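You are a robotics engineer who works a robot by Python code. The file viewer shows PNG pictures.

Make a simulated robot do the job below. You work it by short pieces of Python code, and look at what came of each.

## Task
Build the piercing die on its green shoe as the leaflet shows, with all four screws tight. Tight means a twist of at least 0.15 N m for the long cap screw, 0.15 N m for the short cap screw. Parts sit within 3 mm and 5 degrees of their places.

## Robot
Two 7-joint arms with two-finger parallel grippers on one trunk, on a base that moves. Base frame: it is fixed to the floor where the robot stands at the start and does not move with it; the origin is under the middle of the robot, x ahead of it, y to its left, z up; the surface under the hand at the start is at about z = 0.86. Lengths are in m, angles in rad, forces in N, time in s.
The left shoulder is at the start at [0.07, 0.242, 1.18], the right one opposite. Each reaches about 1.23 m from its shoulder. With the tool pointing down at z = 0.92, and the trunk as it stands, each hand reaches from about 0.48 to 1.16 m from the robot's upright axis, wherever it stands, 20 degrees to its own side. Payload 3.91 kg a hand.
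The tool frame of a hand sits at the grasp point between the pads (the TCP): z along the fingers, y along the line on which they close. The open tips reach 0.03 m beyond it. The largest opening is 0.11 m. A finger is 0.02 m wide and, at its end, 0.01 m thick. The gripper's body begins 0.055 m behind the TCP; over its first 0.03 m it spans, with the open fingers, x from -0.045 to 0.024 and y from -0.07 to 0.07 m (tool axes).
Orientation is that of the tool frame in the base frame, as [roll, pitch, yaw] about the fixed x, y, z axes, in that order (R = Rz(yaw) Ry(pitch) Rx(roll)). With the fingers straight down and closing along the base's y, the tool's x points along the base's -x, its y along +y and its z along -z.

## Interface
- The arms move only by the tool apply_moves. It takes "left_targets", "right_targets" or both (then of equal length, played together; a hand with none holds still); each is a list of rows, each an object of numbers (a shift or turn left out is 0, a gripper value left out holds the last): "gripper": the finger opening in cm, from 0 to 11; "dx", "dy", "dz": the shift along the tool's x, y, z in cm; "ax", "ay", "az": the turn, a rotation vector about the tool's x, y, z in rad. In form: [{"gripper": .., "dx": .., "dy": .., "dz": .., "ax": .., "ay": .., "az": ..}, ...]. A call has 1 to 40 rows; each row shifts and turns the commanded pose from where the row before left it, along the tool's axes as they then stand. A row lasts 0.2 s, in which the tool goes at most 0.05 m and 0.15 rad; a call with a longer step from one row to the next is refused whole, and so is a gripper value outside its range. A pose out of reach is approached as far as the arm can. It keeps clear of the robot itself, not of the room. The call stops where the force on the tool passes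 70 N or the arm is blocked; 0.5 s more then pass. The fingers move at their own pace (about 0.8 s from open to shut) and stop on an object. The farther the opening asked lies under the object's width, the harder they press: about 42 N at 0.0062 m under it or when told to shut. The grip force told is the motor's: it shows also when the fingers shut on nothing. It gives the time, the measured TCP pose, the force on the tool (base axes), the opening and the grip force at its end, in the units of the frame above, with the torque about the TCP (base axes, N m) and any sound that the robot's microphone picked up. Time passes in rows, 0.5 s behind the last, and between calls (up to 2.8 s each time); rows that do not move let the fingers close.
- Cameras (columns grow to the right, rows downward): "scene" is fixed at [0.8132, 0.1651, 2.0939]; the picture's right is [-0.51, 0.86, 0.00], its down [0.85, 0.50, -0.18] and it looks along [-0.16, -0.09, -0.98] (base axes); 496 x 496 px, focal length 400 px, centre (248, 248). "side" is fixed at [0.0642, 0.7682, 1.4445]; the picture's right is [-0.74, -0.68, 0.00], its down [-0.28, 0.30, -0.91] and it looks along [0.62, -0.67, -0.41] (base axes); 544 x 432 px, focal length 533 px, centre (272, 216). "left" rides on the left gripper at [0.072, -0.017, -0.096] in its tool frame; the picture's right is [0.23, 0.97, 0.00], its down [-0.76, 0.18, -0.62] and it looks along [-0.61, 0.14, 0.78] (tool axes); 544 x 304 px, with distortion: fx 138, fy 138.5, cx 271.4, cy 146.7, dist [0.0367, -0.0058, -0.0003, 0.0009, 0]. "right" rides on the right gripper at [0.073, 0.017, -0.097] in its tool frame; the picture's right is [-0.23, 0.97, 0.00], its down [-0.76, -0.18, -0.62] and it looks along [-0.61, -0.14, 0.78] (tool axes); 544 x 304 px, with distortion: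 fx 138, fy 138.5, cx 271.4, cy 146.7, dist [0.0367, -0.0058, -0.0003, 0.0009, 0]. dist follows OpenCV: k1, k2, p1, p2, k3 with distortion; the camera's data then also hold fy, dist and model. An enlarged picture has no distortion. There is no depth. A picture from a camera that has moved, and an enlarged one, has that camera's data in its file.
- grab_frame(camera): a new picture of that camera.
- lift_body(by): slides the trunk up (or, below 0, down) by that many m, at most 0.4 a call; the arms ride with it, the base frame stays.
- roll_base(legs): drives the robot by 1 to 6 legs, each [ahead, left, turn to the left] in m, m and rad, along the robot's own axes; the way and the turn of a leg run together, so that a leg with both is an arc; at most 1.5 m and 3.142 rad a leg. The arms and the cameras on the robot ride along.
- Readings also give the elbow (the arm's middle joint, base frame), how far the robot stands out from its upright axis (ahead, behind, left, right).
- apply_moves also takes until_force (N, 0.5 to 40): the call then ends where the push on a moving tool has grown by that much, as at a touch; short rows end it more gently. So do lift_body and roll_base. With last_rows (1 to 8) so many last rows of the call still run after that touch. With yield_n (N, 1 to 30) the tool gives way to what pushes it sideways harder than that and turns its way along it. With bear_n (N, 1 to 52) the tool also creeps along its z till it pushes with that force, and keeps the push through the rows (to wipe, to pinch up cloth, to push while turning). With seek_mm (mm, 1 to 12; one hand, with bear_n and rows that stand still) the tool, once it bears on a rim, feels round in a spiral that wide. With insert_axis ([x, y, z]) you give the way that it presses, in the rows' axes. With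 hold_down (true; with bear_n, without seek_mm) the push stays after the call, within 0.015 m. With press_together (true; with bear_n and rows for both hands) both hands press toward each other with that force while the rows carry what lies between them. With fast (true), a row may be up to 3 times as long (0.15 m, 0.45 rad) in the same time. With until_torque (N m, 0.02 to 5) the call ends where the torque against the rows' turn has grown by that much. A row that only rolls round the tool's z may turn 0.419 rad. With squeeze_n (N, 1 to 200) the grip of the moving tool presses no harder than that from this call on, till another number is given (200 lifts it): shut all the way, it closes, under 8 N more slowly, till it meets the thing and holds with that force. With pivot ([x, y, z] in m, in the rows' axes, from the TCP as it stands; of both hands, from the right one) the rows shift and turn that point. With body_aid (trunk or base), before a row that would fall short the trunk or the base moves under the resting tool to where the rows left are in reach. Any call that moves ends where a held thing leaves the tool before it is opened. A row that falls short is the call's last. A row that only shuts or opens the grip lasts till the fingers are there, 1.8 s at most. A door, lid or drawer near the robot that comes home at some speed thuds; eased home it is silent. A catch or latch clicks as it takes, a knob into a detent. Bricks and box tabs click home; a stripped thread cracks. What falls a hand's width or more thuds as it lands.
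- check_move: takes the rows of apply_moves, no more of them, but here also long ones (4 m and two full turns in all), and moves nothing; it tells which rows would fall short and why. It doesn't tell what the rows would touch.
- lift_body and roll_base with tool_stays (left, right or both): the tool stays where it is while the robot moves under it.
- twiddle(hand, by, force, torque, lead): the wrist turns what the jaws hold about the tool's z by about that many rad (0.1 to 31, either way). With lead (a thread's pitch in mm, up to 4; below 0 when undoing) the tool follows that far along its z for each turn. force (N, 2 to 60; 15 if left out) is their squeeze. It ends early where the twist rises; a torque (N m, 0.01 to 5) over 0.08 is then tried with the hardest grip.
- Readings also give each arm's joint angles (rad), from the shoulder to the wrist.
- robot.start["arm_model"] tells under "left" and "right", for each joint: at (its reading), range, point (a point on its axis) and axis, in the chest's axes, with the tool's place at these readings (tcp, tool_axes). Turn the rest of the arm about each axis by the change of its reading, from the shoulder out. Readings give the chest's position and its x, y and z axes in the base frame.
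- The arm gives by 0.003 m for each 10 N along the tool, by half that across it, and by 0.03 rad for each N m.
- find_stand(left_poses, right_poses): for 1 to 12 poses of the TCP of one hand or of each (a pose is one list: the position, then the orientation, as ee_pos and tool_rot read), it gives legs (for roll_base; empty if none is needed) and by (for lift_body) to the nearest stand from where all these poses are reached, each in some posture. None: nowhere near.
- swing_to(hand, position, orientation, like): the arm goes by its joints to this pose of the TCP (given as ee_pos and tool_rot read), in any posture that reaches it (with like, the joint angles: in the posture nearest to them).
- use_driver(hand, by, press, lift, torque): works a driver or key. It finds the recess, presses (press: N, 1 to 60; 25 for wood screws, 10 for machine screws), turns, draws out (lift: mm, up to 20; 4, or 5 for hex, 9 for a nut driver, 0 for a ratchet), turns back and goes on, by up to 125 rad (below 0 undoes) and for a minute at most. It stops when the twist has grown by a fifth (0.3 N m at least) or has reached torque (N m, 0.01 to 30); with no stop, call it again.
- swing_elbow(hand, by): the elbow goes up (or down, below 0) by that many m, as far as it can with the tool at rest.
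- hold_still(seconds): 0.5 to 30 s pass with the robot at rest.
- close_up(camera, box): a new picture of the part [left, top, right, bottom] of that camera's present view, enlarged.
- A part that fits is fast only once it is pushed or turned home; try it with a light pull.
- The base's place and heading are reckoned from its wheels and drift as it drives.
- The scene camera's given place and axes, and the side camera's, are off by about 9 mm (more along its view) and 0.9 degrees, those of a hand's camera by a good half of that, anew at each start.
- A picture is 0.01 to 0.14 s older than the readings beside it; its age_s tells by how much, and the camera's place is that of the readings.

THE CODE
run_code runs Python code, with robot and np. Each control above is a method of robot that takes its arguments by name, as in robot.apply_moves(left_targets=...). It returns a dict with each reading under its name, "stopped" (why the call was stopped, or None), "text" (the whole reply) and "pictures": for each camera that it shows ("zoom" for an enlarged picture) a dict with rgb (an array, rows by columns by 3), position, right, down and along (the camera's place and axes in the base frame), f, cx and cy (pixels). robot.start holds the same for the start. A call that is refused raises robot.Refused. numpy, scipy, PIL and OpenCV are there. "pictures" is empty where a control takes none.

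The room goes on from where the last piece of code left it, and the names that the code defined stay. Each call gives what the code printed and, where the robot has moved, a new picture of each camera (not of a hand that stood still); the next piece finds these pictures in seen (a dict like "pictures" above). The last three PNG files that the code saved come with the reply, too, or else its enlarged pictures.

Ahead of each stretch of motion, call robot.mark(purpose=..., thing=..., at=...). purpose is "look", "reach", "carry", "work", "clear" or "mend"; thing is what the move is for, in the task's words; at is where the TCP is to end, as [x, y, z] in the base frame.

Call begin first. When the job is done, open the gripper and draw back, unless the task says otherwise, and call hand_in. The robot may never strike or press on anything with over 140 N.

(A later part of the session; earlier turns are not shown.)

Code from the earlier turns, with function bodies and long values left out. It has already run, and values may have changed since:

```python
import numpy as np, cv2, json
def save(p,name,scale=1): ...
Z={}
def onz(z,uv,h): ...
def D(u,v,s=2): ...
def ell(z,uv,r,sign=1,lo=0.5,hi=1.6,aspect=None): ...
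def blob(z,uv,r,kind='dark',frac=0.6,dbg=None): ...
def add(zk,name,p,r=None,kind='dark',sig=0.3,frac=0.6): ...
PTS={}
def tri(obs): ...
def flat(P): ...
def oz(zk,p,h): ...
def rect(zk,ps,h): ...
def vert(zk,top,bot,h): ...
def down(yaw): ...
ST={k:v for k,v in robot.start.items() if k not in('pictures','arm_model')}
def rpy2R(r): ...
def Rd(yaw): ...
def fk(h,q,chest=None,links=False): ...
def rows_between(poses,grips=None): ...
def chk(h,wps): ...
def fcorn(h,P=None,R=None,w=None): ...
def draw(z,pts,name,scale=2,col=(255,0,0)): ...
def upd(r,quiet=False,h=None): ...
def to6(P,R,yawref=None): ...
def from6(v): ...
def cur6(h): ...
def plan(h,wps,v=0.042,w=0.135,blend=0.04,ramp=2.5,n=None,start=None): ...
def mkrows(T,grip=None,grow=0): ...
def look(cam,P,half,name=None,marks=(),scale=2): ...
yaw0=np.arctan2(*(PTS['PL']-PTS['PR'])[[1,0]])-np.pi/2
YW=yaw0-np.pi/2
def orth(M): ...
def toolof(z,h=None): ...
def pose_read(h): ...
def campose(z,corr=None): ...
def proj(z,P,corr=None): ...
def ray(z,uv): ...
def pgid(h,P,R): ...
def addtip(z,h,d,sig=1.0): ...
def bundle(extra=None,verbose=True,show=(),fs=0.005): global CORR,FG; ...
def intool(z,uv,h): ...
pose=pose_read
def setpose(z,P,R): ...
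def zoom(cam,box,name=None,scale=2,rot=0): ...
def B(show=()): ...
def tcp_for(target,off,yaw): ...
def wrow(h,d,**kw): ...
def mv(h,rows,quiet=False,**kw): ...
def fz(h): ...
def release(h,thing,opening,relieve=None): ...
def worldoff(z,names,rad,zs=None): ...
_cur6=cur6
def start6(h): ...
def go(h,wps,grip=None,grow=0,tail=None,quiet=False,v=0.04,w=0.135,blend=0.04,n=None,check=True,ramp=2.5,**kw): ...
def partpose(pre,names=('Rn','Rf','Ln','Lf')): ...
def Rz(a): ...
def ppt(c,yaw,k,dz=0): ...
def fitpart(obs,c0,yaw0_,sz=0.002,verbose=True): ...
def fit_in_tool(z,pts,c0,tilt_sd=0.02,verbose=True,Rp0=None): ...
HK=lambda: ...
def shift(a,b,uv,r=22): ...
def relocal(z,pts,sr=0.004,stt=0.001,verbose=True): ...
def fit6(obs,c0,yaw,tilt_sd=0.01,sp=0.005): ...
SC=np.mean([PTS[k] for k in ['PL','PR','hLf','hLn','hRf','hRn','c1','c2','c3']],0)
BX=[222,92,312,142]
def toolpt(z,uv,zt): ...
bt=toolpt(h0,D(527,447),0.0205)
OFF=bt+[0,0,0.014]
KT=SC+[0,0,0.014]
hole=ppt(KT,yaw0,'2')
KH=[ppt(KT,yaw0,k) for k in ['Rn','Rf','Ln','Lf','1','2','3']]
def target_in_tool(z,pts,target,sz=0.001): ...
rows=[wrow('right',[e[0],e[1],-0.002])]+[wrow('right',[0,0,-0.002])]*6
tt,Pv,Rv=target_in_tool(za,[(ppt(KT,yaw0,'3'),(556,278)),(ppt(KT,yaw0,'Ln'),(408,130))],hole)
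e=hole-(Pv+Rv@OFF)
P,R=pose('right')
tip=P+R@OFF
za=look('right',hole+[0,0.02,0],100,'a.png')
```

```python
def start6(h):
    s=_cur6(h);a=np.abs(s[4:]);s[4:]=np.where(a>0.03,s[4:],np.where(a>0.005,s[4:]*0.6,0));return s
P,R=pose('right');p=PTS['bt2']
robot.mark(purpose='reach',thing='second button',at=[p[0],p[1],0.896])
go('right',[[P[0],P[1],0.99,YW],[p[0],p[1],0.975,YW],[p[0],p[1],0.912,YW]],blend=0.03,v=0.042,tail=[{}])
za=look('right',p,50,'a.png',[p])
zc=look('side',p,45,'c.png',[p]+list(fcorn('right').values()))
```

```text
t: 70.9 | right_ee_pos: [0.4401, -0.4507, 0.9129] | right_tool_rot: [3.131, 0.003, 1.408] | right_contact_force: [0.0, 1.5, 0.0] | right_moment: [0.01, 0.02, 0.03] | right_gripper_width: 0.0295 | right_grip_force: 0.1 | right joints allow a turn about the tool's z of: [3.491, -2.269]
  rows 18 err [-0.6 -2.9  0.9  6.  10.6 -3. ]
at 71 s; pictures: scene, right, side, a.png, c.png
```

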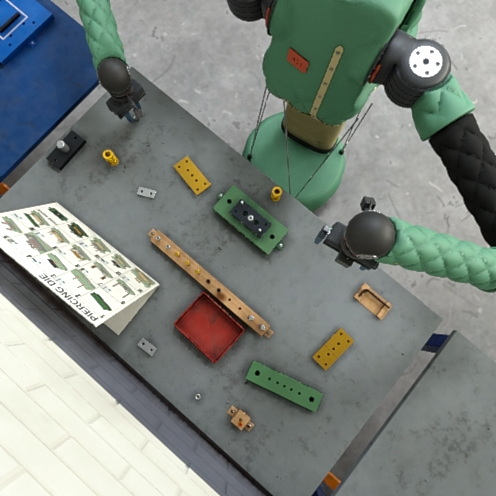

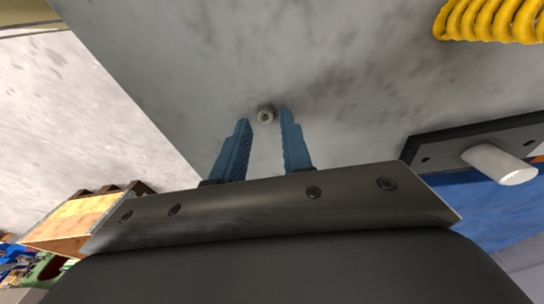

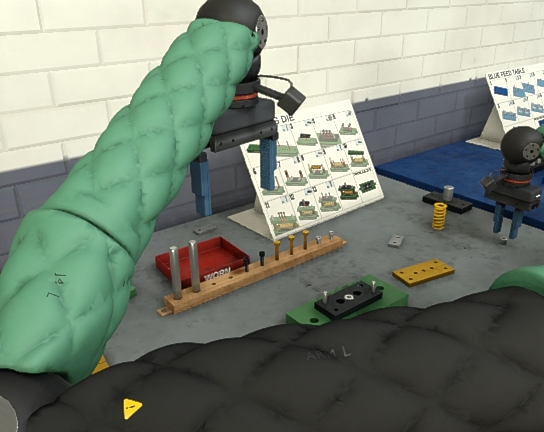

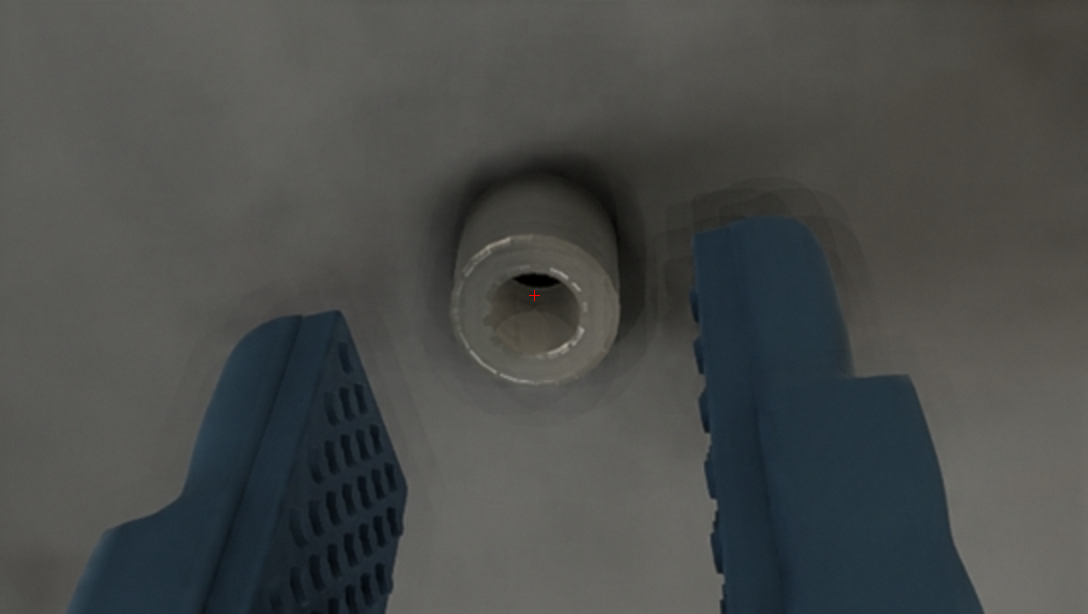

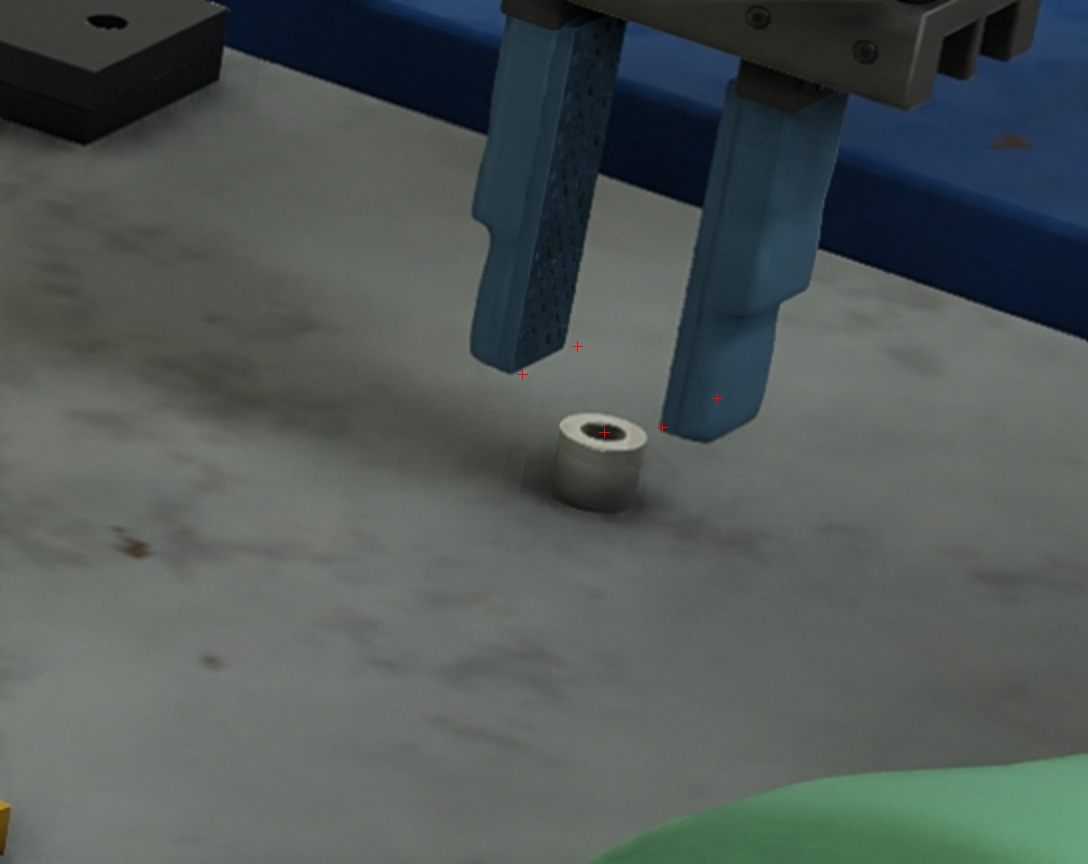

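```python
p=onz(za,D(535,310),0.8735)
go('right',[[p[0],p[1],0.8962,YW]],v=0.009,tail=[{},dict(gripper=0)])
P,R=pose('right');print(R.T@(p-P));assert 0.013<ST['right_gripper_width']<0.017
h0=zoom('right',BX,'b.png')
OFF=np.array([0,0,0.022+0.014]);KT=SC+[0,0.0004,0.0142]
hole=ppt(KT,yaw0,'1');t=tcp_for(hole,OFF,YW)
robot.mark(purpose='carry',thing='second button',at=[t[0],t[1],t[2]-0.004])
go('right',[[P[0],P[1],0.945,YW],[0.545,-0.06,0.975,YW],[t[0],t[1],0.973,YW],[t[0],t[1],t[2]+0.005,YW]],blend=[0.03,0.03,0.015],v=0.032,ramp=3.5,tail=[{}])
P,R=pose('right');tip=P+R@OFF;print('tip-hole',tip-hole)
KH=[ppt(KT,yaw0,k) for k in ['Rn','Rf','Ln','Lf','1','2','3']]
h1=zoom('right',BX,'b.png')
za=look('right',hole+[0.004,0.035,0],110,'a.png',KH)
zc=look('side',hole,45,'c.png',KH+[tip])
```

```text
t: 72.4 | right_ee_pos: [0.4422, -0.4471, 0.8965] | right_tool_rot: [-3.141, 0.002, 1.4] | right_contact_force: [0.3, 0.0, -0.8] | right_mean force: [-0.04, -0.12, 0.18] | right_moment: [0.01, 0.02, 0.02] | right_gripper_width: 0.0143 | right_grip_force: 42.6 | right joints allow a turn about the tool's z of: [3.491, -2.443]
  rows 4 err [ 2.1  2.2  0.3 -2.  -0.6 -2. ]
[-0.0025 -0.0017  0.023 ]
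t: 77.7 | right_ee_pos: [0.5395, 0.023, 0.9414] | right_tool_rot: [-3.141, 0.002, 1.4] | right_contact_force: [0.1, -1.0, -0.9] | right_moment: [-0.05, -0.02, 0.01] | right_gripper_width: 0.0142 | right_grip_force: 42.4 | right joints allow a turn about the tool's z of: [2.793, -3.142]
  rows 21 err [-0.6  0.9 -1.3 -2.  -0.6 -2. ]
tip-hole [-0.0007  0.0009  0.0037]
at 78 s; pictures: scene, right, side, b.png, a.png, c.png
```

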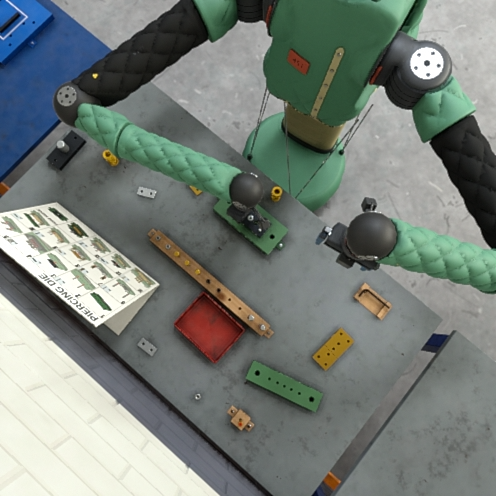

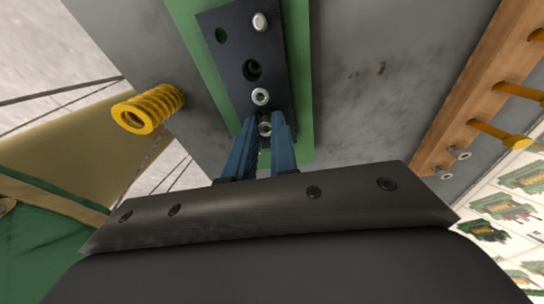

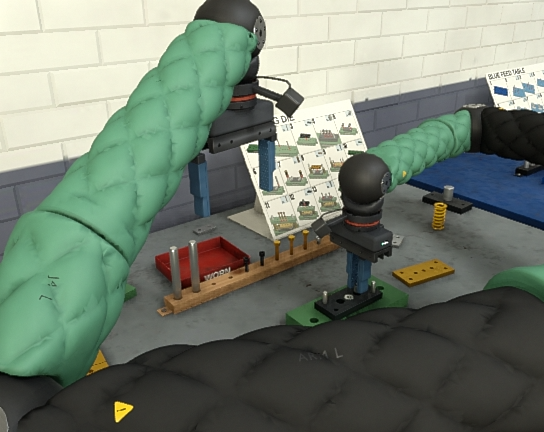

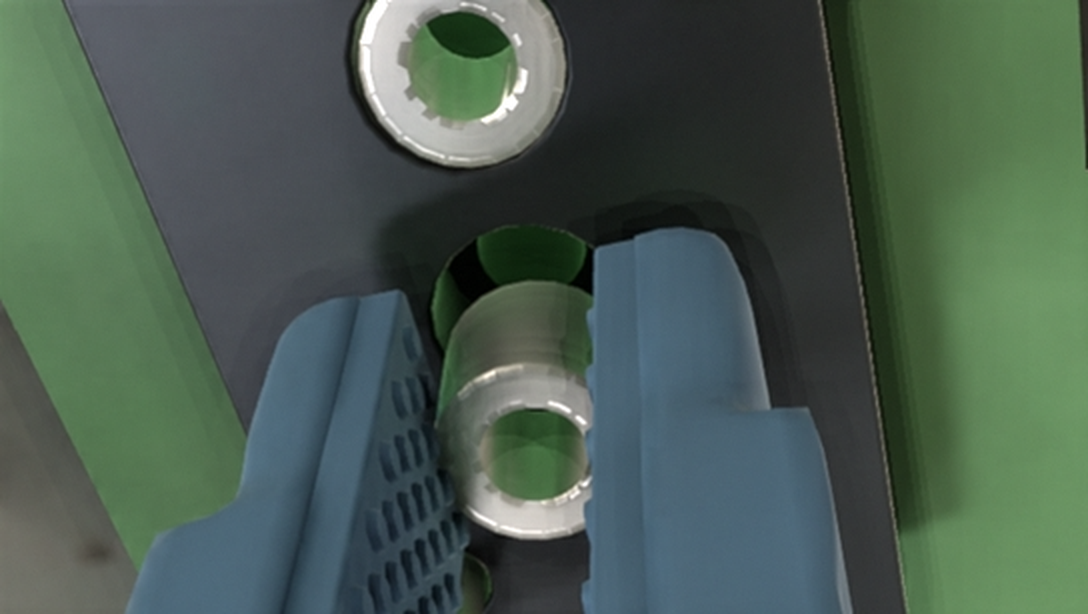

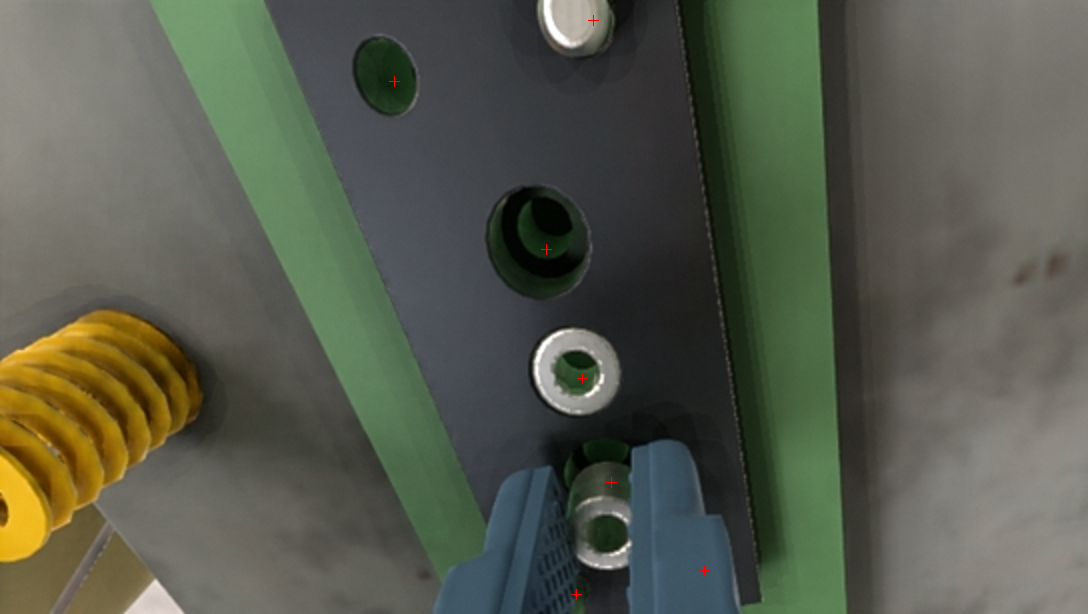

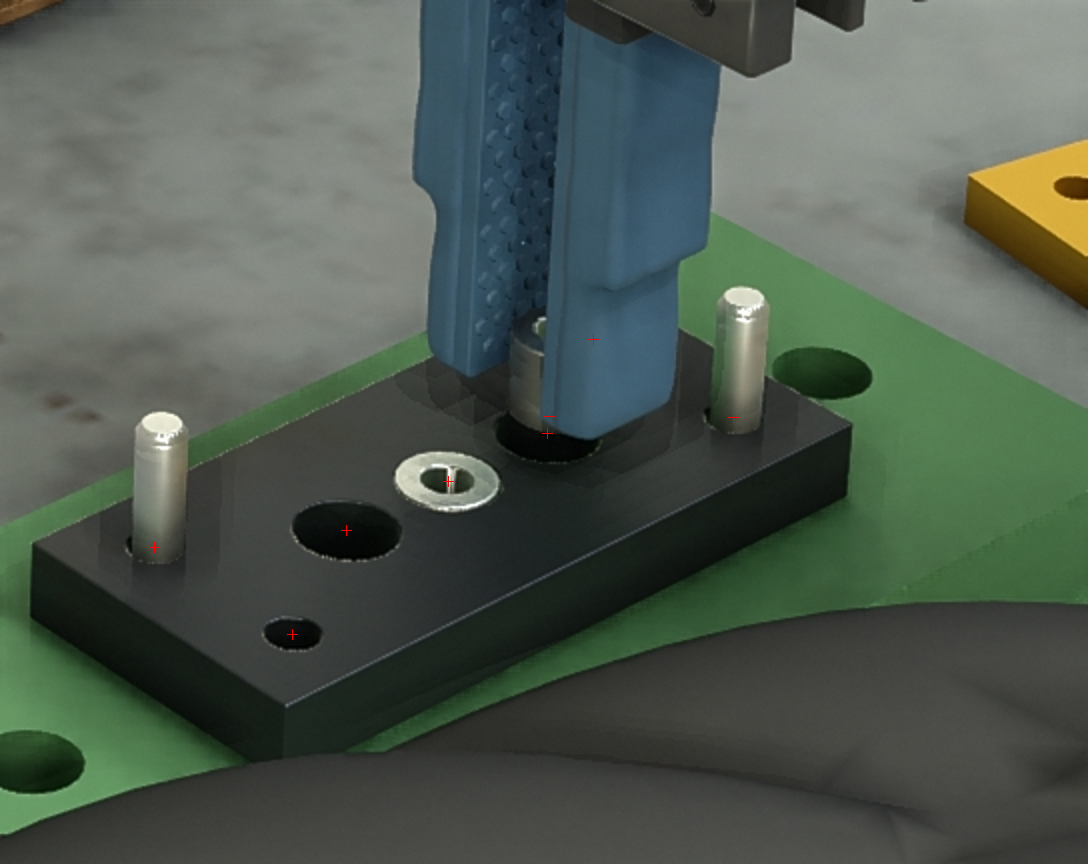

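```python
bt=toolpt(h1,D(536,452),0.0225);OFF=bt+[0,0,0.014];print(bt)
tt,Pv,Rv=target_in_tool(za,[(ppt(KT,yaw0,'3'),(539,241)),(ppt(KT,yaw0,'Ln'),(386,76)),(ppt(KT,yaw0,'2'),(575,371.5))],hole)
e=hole-(Pv+Rv@OFF);print('e',e)
rows=[wrow('right',[e[0],e[1],-0.001])]+[wrow('right',[0,0,-0.002])]*6
P0=pose('right')[0]
r=mv('right',rows,until_force=5)
P,R=pose('right');print('went',P-P0)
za=look('right',hole+[0.004,0.035,0],110,'a.png',KH)
h1=zoom('right',BX,'b.png')
```

```text
[-0.0021  0.0002  0.0225]
relocal right [-0.89  0.41  1.54  1.28  1.42 -0.78] res [0.7 0.5 0.3]
e [-0.0001  0.0024 -0.0048]
t: 79.6 | right_ee_pos: [0.539, 0.0236, 0.9325] | right_tool_rot: [-3.141, 0.002, 1.398] | right_contact_force: [0.4, 0.6, 1.2] | right_moment: [0.05, 0.02, -0.02] | right_gripper_width: 0.0142 | right_grip_force: 42.1 | right joints allow a turn about the tool's z of: [2.793, -3.142] | stopped in row 7 (right hand): the force on the tool changed by as much as was asked; the commanded pose now lies on the row's line, as far along as the tool got
went [-0.0005  0.0006 -0.0089]
at 80 s; pictures: scene, right, side, a.png, b.png
```

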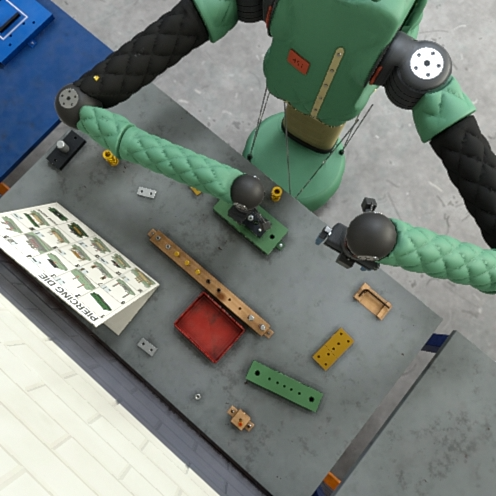

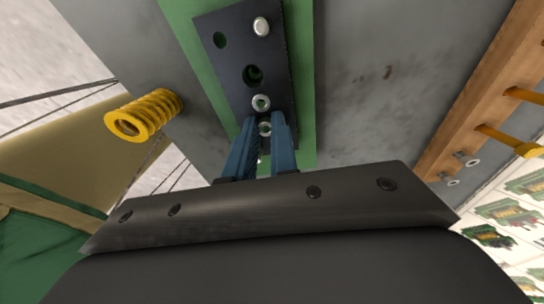

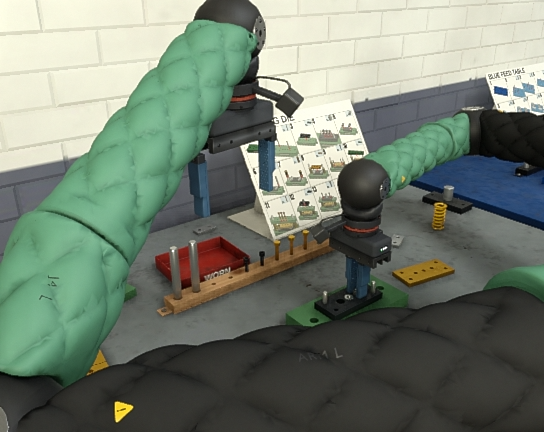

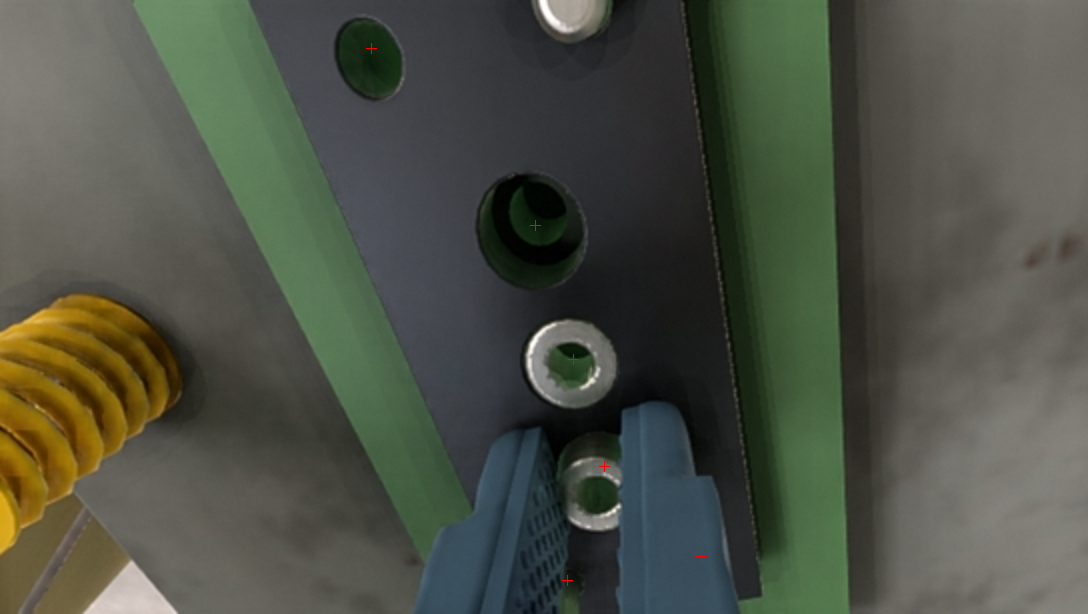

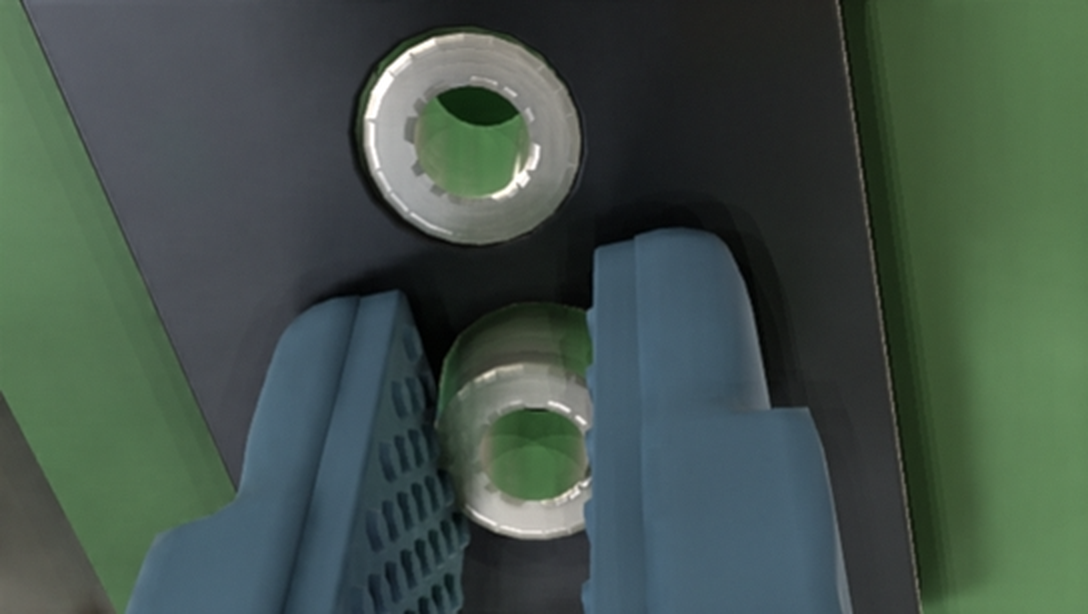

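```python
robot.mark(purpose='clear',thing='second button',at=[0.539,0.024,0.933])
r=mv('right',[dict(dz=-0.06),dict(gripper=3.0)])
zc=look('side',hole,45,'c.png')
print('edge',oz('s5',(0,603),0.8595),oz('s5',(430,992),0.8595))
PTS['bt3']=oz('s5',(117,507),0.8735);print(PTS['bt3'],PTS['gB1'],PTS['gB2'],'worn',oz('s5',(400,688),0.925))
zs=zoom('scene',[70,250,230,410],'a.png');zd=zoom('side',[150,80,400,280],'b.png')
```

```text
t: 80.2 | right_ee_pos: [0.5381, 0.0231, 0.9317] | right_tool_rot: [-3.141, 0.002, 1.398] | right_contact_force: [0.4, 0.0, 1.1] | right_moment: [-0.01, -0.01, 0.0] | right_gripper_width: 0.0294 | right_grip_force: 0.1 | right joints allow a turn about the tool's z of: [2.793, -3.142]
edge [1.1385 0.1567 0.8595] [1.1796 0.4017 0.8595]
[1.075  0.1796 0.8735] [ 1.0307 -0.0383  0.8675] [ 1.0336 -0.0086  0.8675] worn [1.0653 0.3184 0.925 ]
at 80 s; pictures: scene, right, side, c.png, a.png, b.png
```

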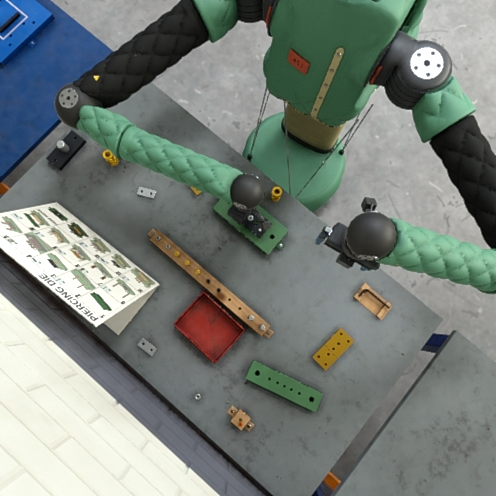

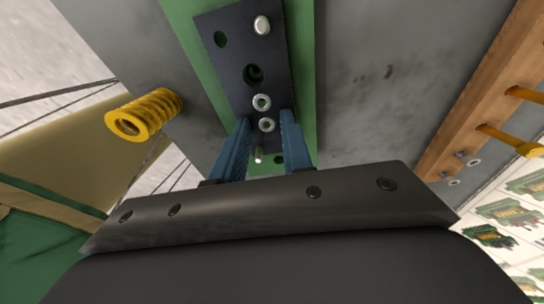

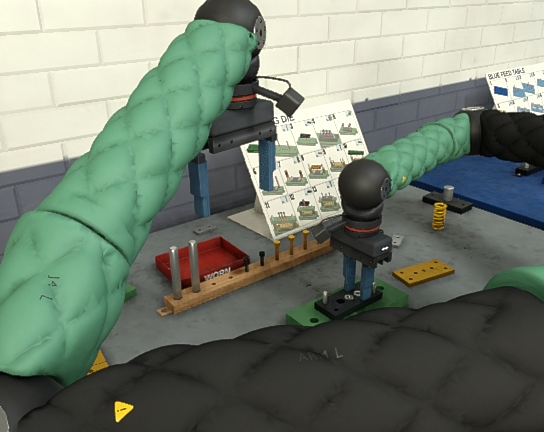

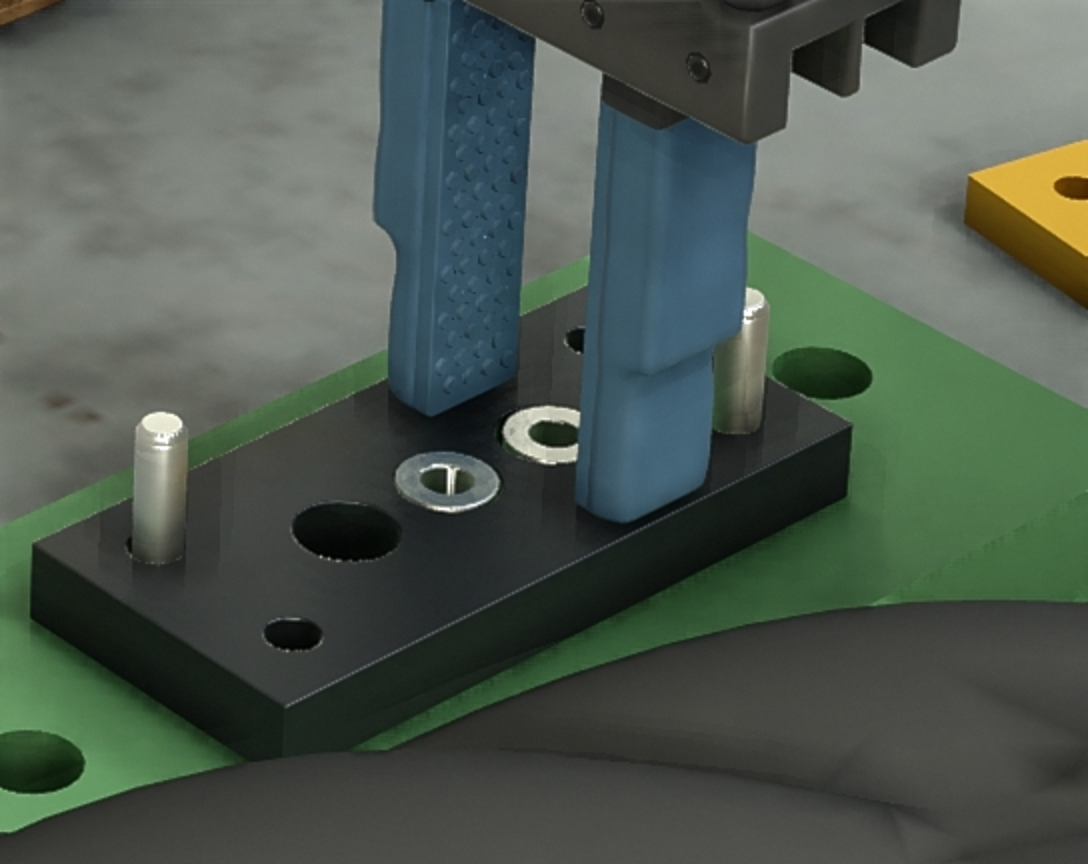

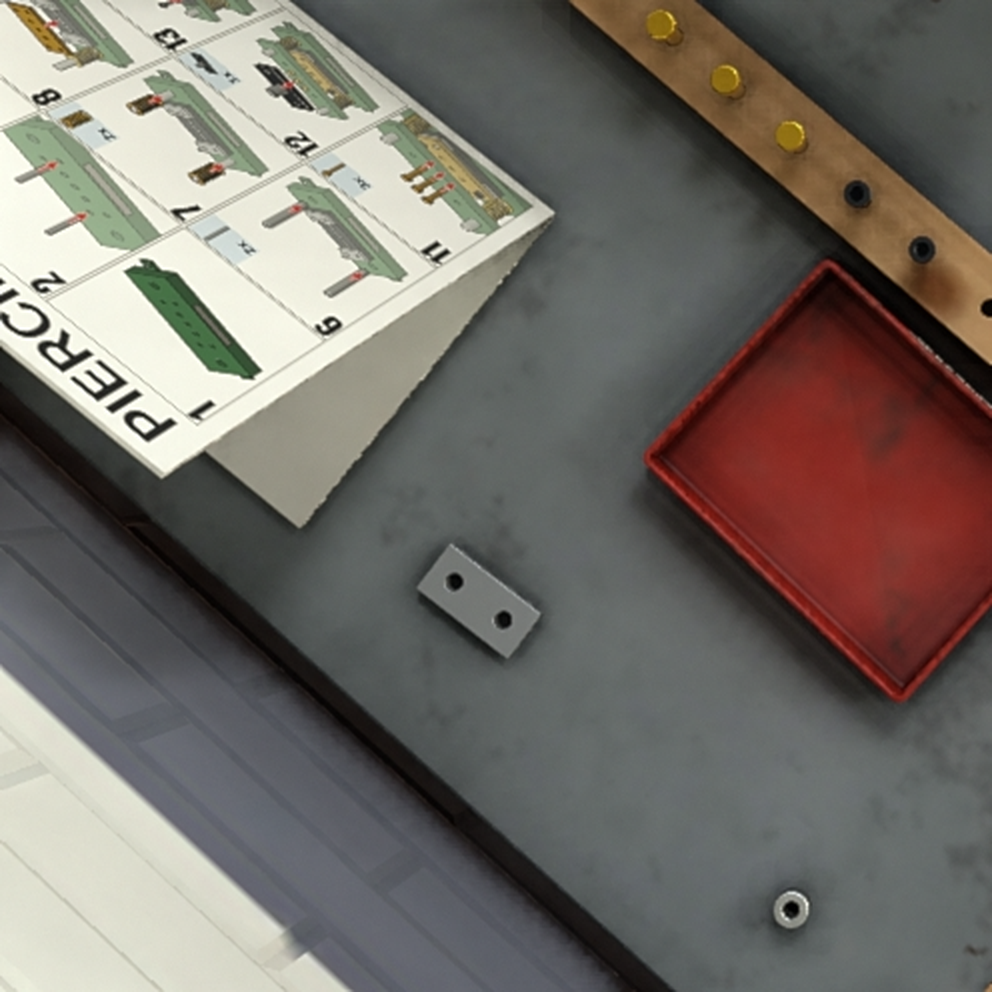

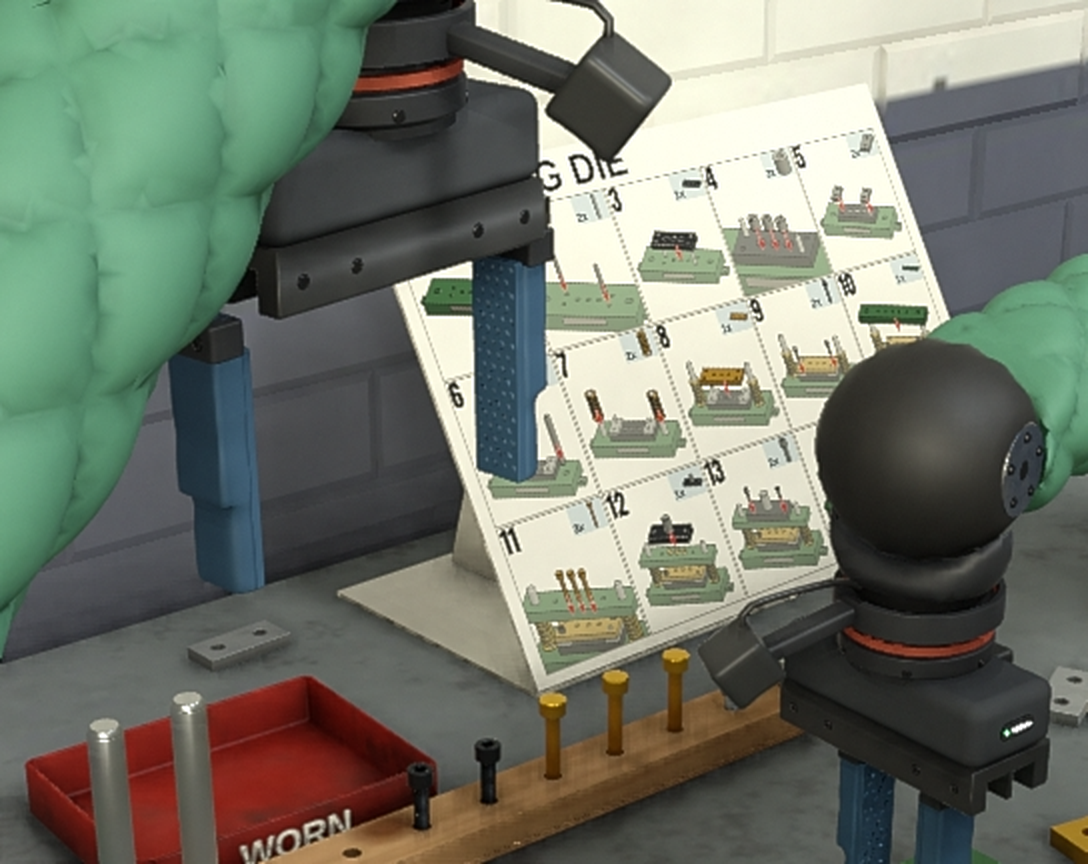

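```python
print('leaflet',onz(zs,D(553,213),0.865),onz(zs,D(303,527),0.862),[onz(zs,D(163,477),h) for h in (1.08,1.12)])
def go2(wl,wr,gl=None,gr=None,growl=0,growr=0,vl=0.042,vr=0.042,bl=0.04,br=0.04,dl=0,dr=0,ramp=2.5,tail=1):
    TL=plan('left',wl,vl,0.135,bl,ramp=ramp,start=start6('left'));TR=plan('right',wr,vr,0.135,br,ramp=ramp,start=start6('right'))
    L=[{} for _ in range(dl)]+mkrows(TL,gl,growl);Rr=[{} for _ in range(dr)]+mkrows(TR,gr,growr);n=max(len(L),len(Rr))+tail
    L+=[{} for _ in range(n-len(L))];Rr+=[{} for _ in range(n-len(Rr))];assert n<=40,n
    c=robot.check_move(left_targets=L,right_targets=Rr)['text']
    if 'every row is in reach' not in c: raise Exception(c)
    r=upd(robot.apply_moves(left_targets=L,right_targets=Rr))
    print('  rows',n,'errL',np.round((cur6('left')-TL[-1])*1000,1),'errR',np.round((cur6('right')-TR[-1])*1000,1));return r
ga=(PTS['gA1']+PTS['gA2'])/2;d=PTS['gA2']-PTS['gA1'];gya=np.arctan2(d[1],d[0])-np.pi/2-np.pi;print(ga,gya)
P,R=pose('right');p=PTS['bt3']
robot.mark(purpose='reach',thing='third button',at=[p[0],p[1],0.896])
go2([[0.88,0.25,1.11,-0.5],[p[0],p[1],1.0,-0.9],[p[0],p[1],0.914,-0.9]],
    [[P[0],P[1],0.99,YW],[ga[0],ga[1],0.98,gya],[ga[0],ga[1],0.907,gya]],gl=3.0,gr=6.6,growr=4,bl=[0.08,0.04],br=0.03,vr=0.036)
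za=look('left',p,50,'a.png',[p]+list(fcorn('left').values()))
zb=look('right',ga,80,'b.png',[PTS['gA1'],PTS['gA2']])
zc=look('side',p,45,'c.png',[p]+list(fcorn('left').values()))
```

```text
leaflet [ 0.8583 -0.0939  0.865 ] [ 1.0472 -0.116   0.862 ] [array([ 1.0171, -0.1242,  1.08  ]), array([ 1.0089, -0.1127,  1.12  ])]
[ 0.6333 -0.2846  0.8674] -2.864717142316961
t: 84.7 | left_ee_pos: [1.0702, 0.1783, 0.9169] | left_tool_rot: [3.138, -0.006, 2.24] | left_contact_force: [-0.1, 0.0, 0.1] | left_moment: [0.0, -0.02, -0.01] | left_gripper_width: 0.0303 | left_grip_force: 0.1 | right_ee_pos: [0.6358, -0.2825, 0.9061] | right_tool_rot: [3.137, 0.001, 0.278] | right_contact_force: [0.0, -0.5, 0.0] | right_moment: [0.0, -0.01, -0.05] | right_gripper_width: 0.0657 | right_grip_force: 0.0 | left joints allow a turn about the tool's z of: [2.443, -3.491] | right joints allow a turn about the tool's z of: [2.269, -3.665]
  rows 18 errL [-4.8 -1.3  2.9 -1.6  3.6  6. ] errR [ 2.5  2.1 -0.9  1.1  4.6 -1. ]
at 85 s; pictures: scene, right, left, side, a.png, b.png, c.png
```

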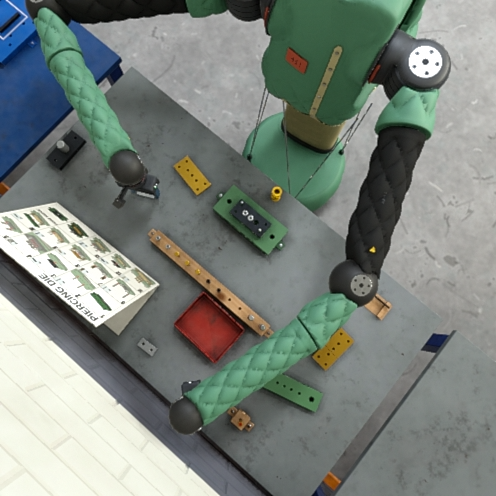

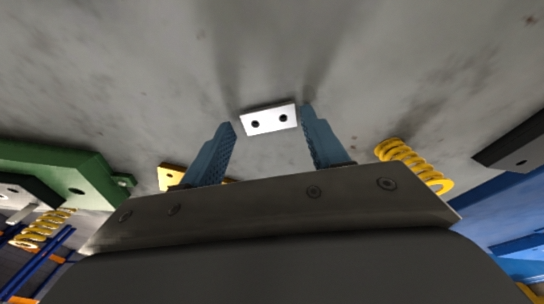

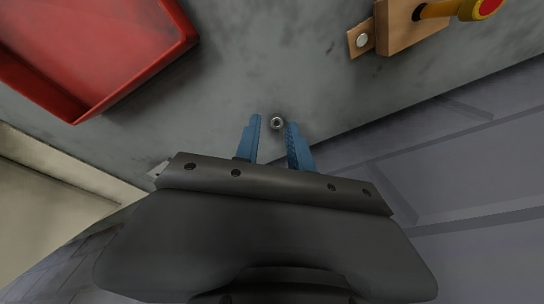

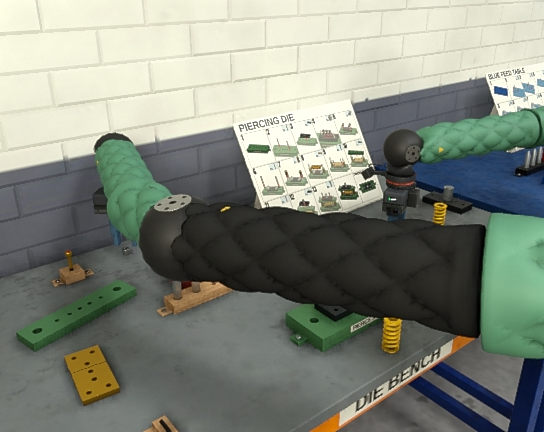

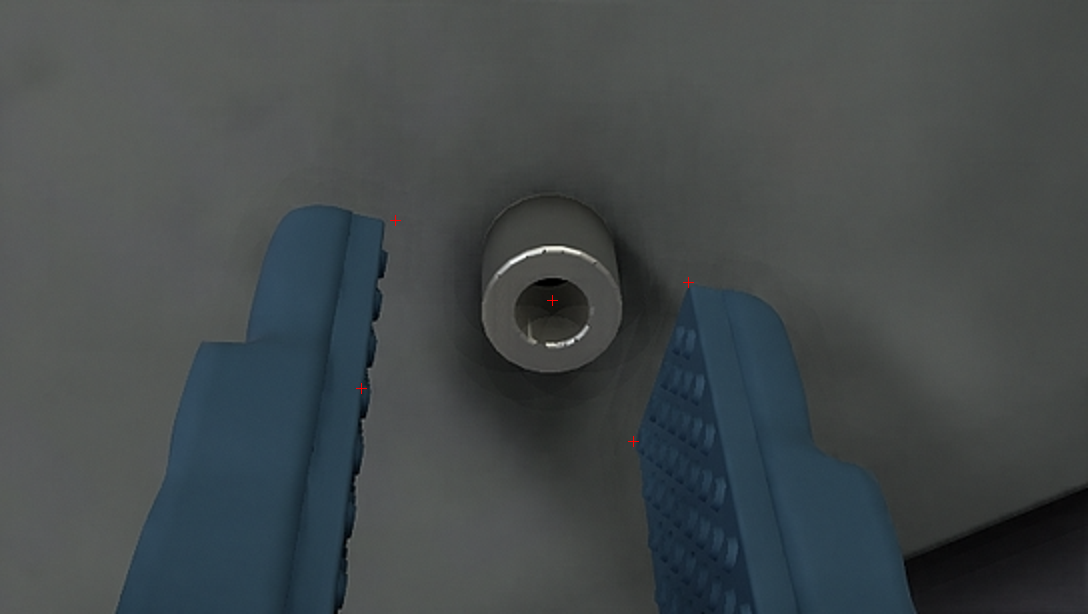

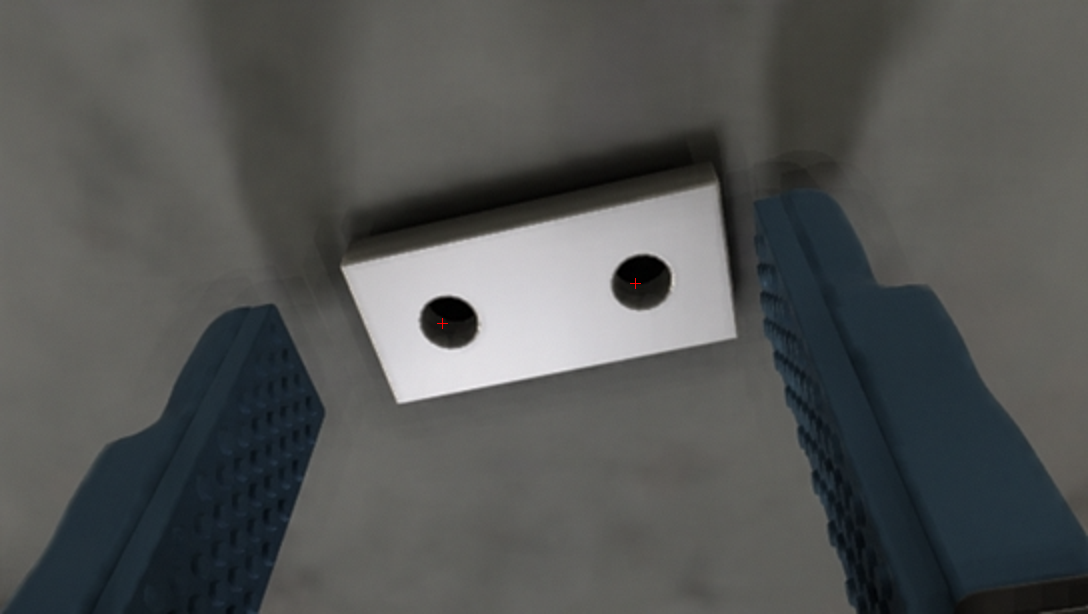

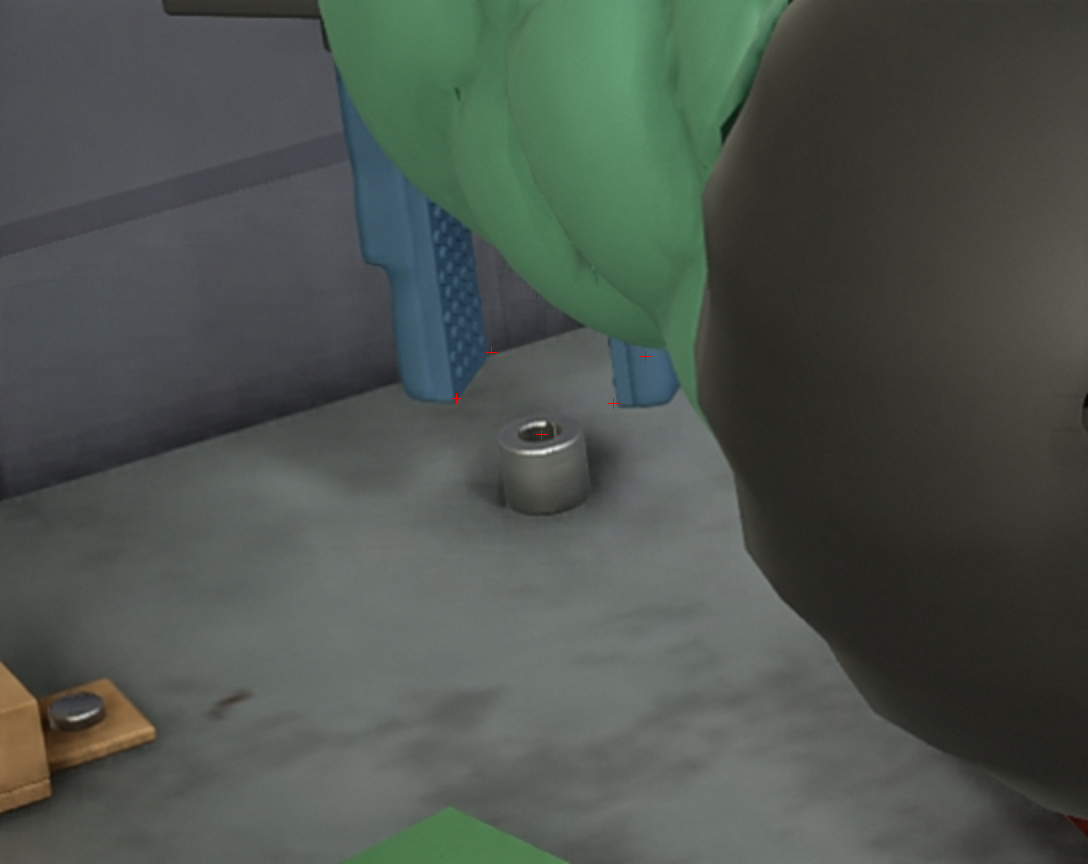

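```python
Z['d7']=zoom('side',[5,260,155,380],'c.png')
addtip(za,'left',{(1,-1):(384,220),(1,1):(689,287),(-1,1):(636,443)},sig=1.5)
p=onz(za,D(552,310),0.8735);print(p-PTS['bt3'],np.linalg.norm(onz(za,D(482,310),p[2])-onz(za,D(622,310),p[2])))
go('left',[[p[0],p[1],0.8962,-0.9]],v=0.009,tail=[{},dict(gripper=0)])
P,R=pose('left');print(R.T@(p-P));assert 0.013<ST['left_gripper_width']<0.017
BXL=[230,95,320,145]
h0=zoom('left',BXL,'b.png')
OFF=np.array([0,0,0.022+0.014])
hole=ppt(KT,yaw0,'3');t=tcp_for(hole,OFF,YW)
robot.mark(purpose='carry',thing='third button',at=[t[0],t[1],t[2]-0.004])
go('left',[[P[0],P[1],0.98,-0.9],[t[0],t[1],0.985,YW],[t[0],t[1],t[2]+0.009,YW]],blend=[0.05,0.02],v=0.036,ramp=3.5,tail=[{}])
P,R=pose('left');tip=P+R@OFF;print('tip-hole',tip-hole)
h1=zoom('left',BXL,'b.png')
za=look('left',hole+[0.004,0.03,0],90,'a.png',KH+[PTS['PL']])
```

```text
[ 0.0009 -0.0008  0.    ] 0.01584147697052205
t: 86.3 | left_ee_pos: [1.0783, 0.18, 0.8931] | left_tool_rot: [-3.141, -0.001, 2.241] | left_contact_force: [1.6, 0.1, 0.8] | left_mean force: [0.06, 0.15, -0.06] | left_moment: [0.01, -0.02, -0.01] | left_gripper_width: 0.0144 | left_grip_force: 42.2 | left joints allow a turn about the tool's z of: [2.443, -3.491]
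  rows 6 err [ 2.5  1.2 -3.1 -0.6 -0.6  1. ]
[ 0.0006 -0.0027  0.0196]
t: 91.6 | left_ee_pos: [0.5493, 0.0635, 0.9464] | left_tool_rot: [3.138, -0.002, 1.404] | left_contact_force: [-1.1, -0.2, -1.0] | left_moment: [0.02, 0.01, -0.01] | left_gripper_width: 0.0143 | left_grip_force: 41.6 | left joints allow a turn about the tool's z of: [2.793, -3.142]
  rows 22 err [ 1.8 -1.9 -0.3  2.   3.6  2. ]
tip-hole [ 0.0019 -0.0019  0.0087]
at 92 s; pictures: scene, left, side, c.png, b.png, a.png
```

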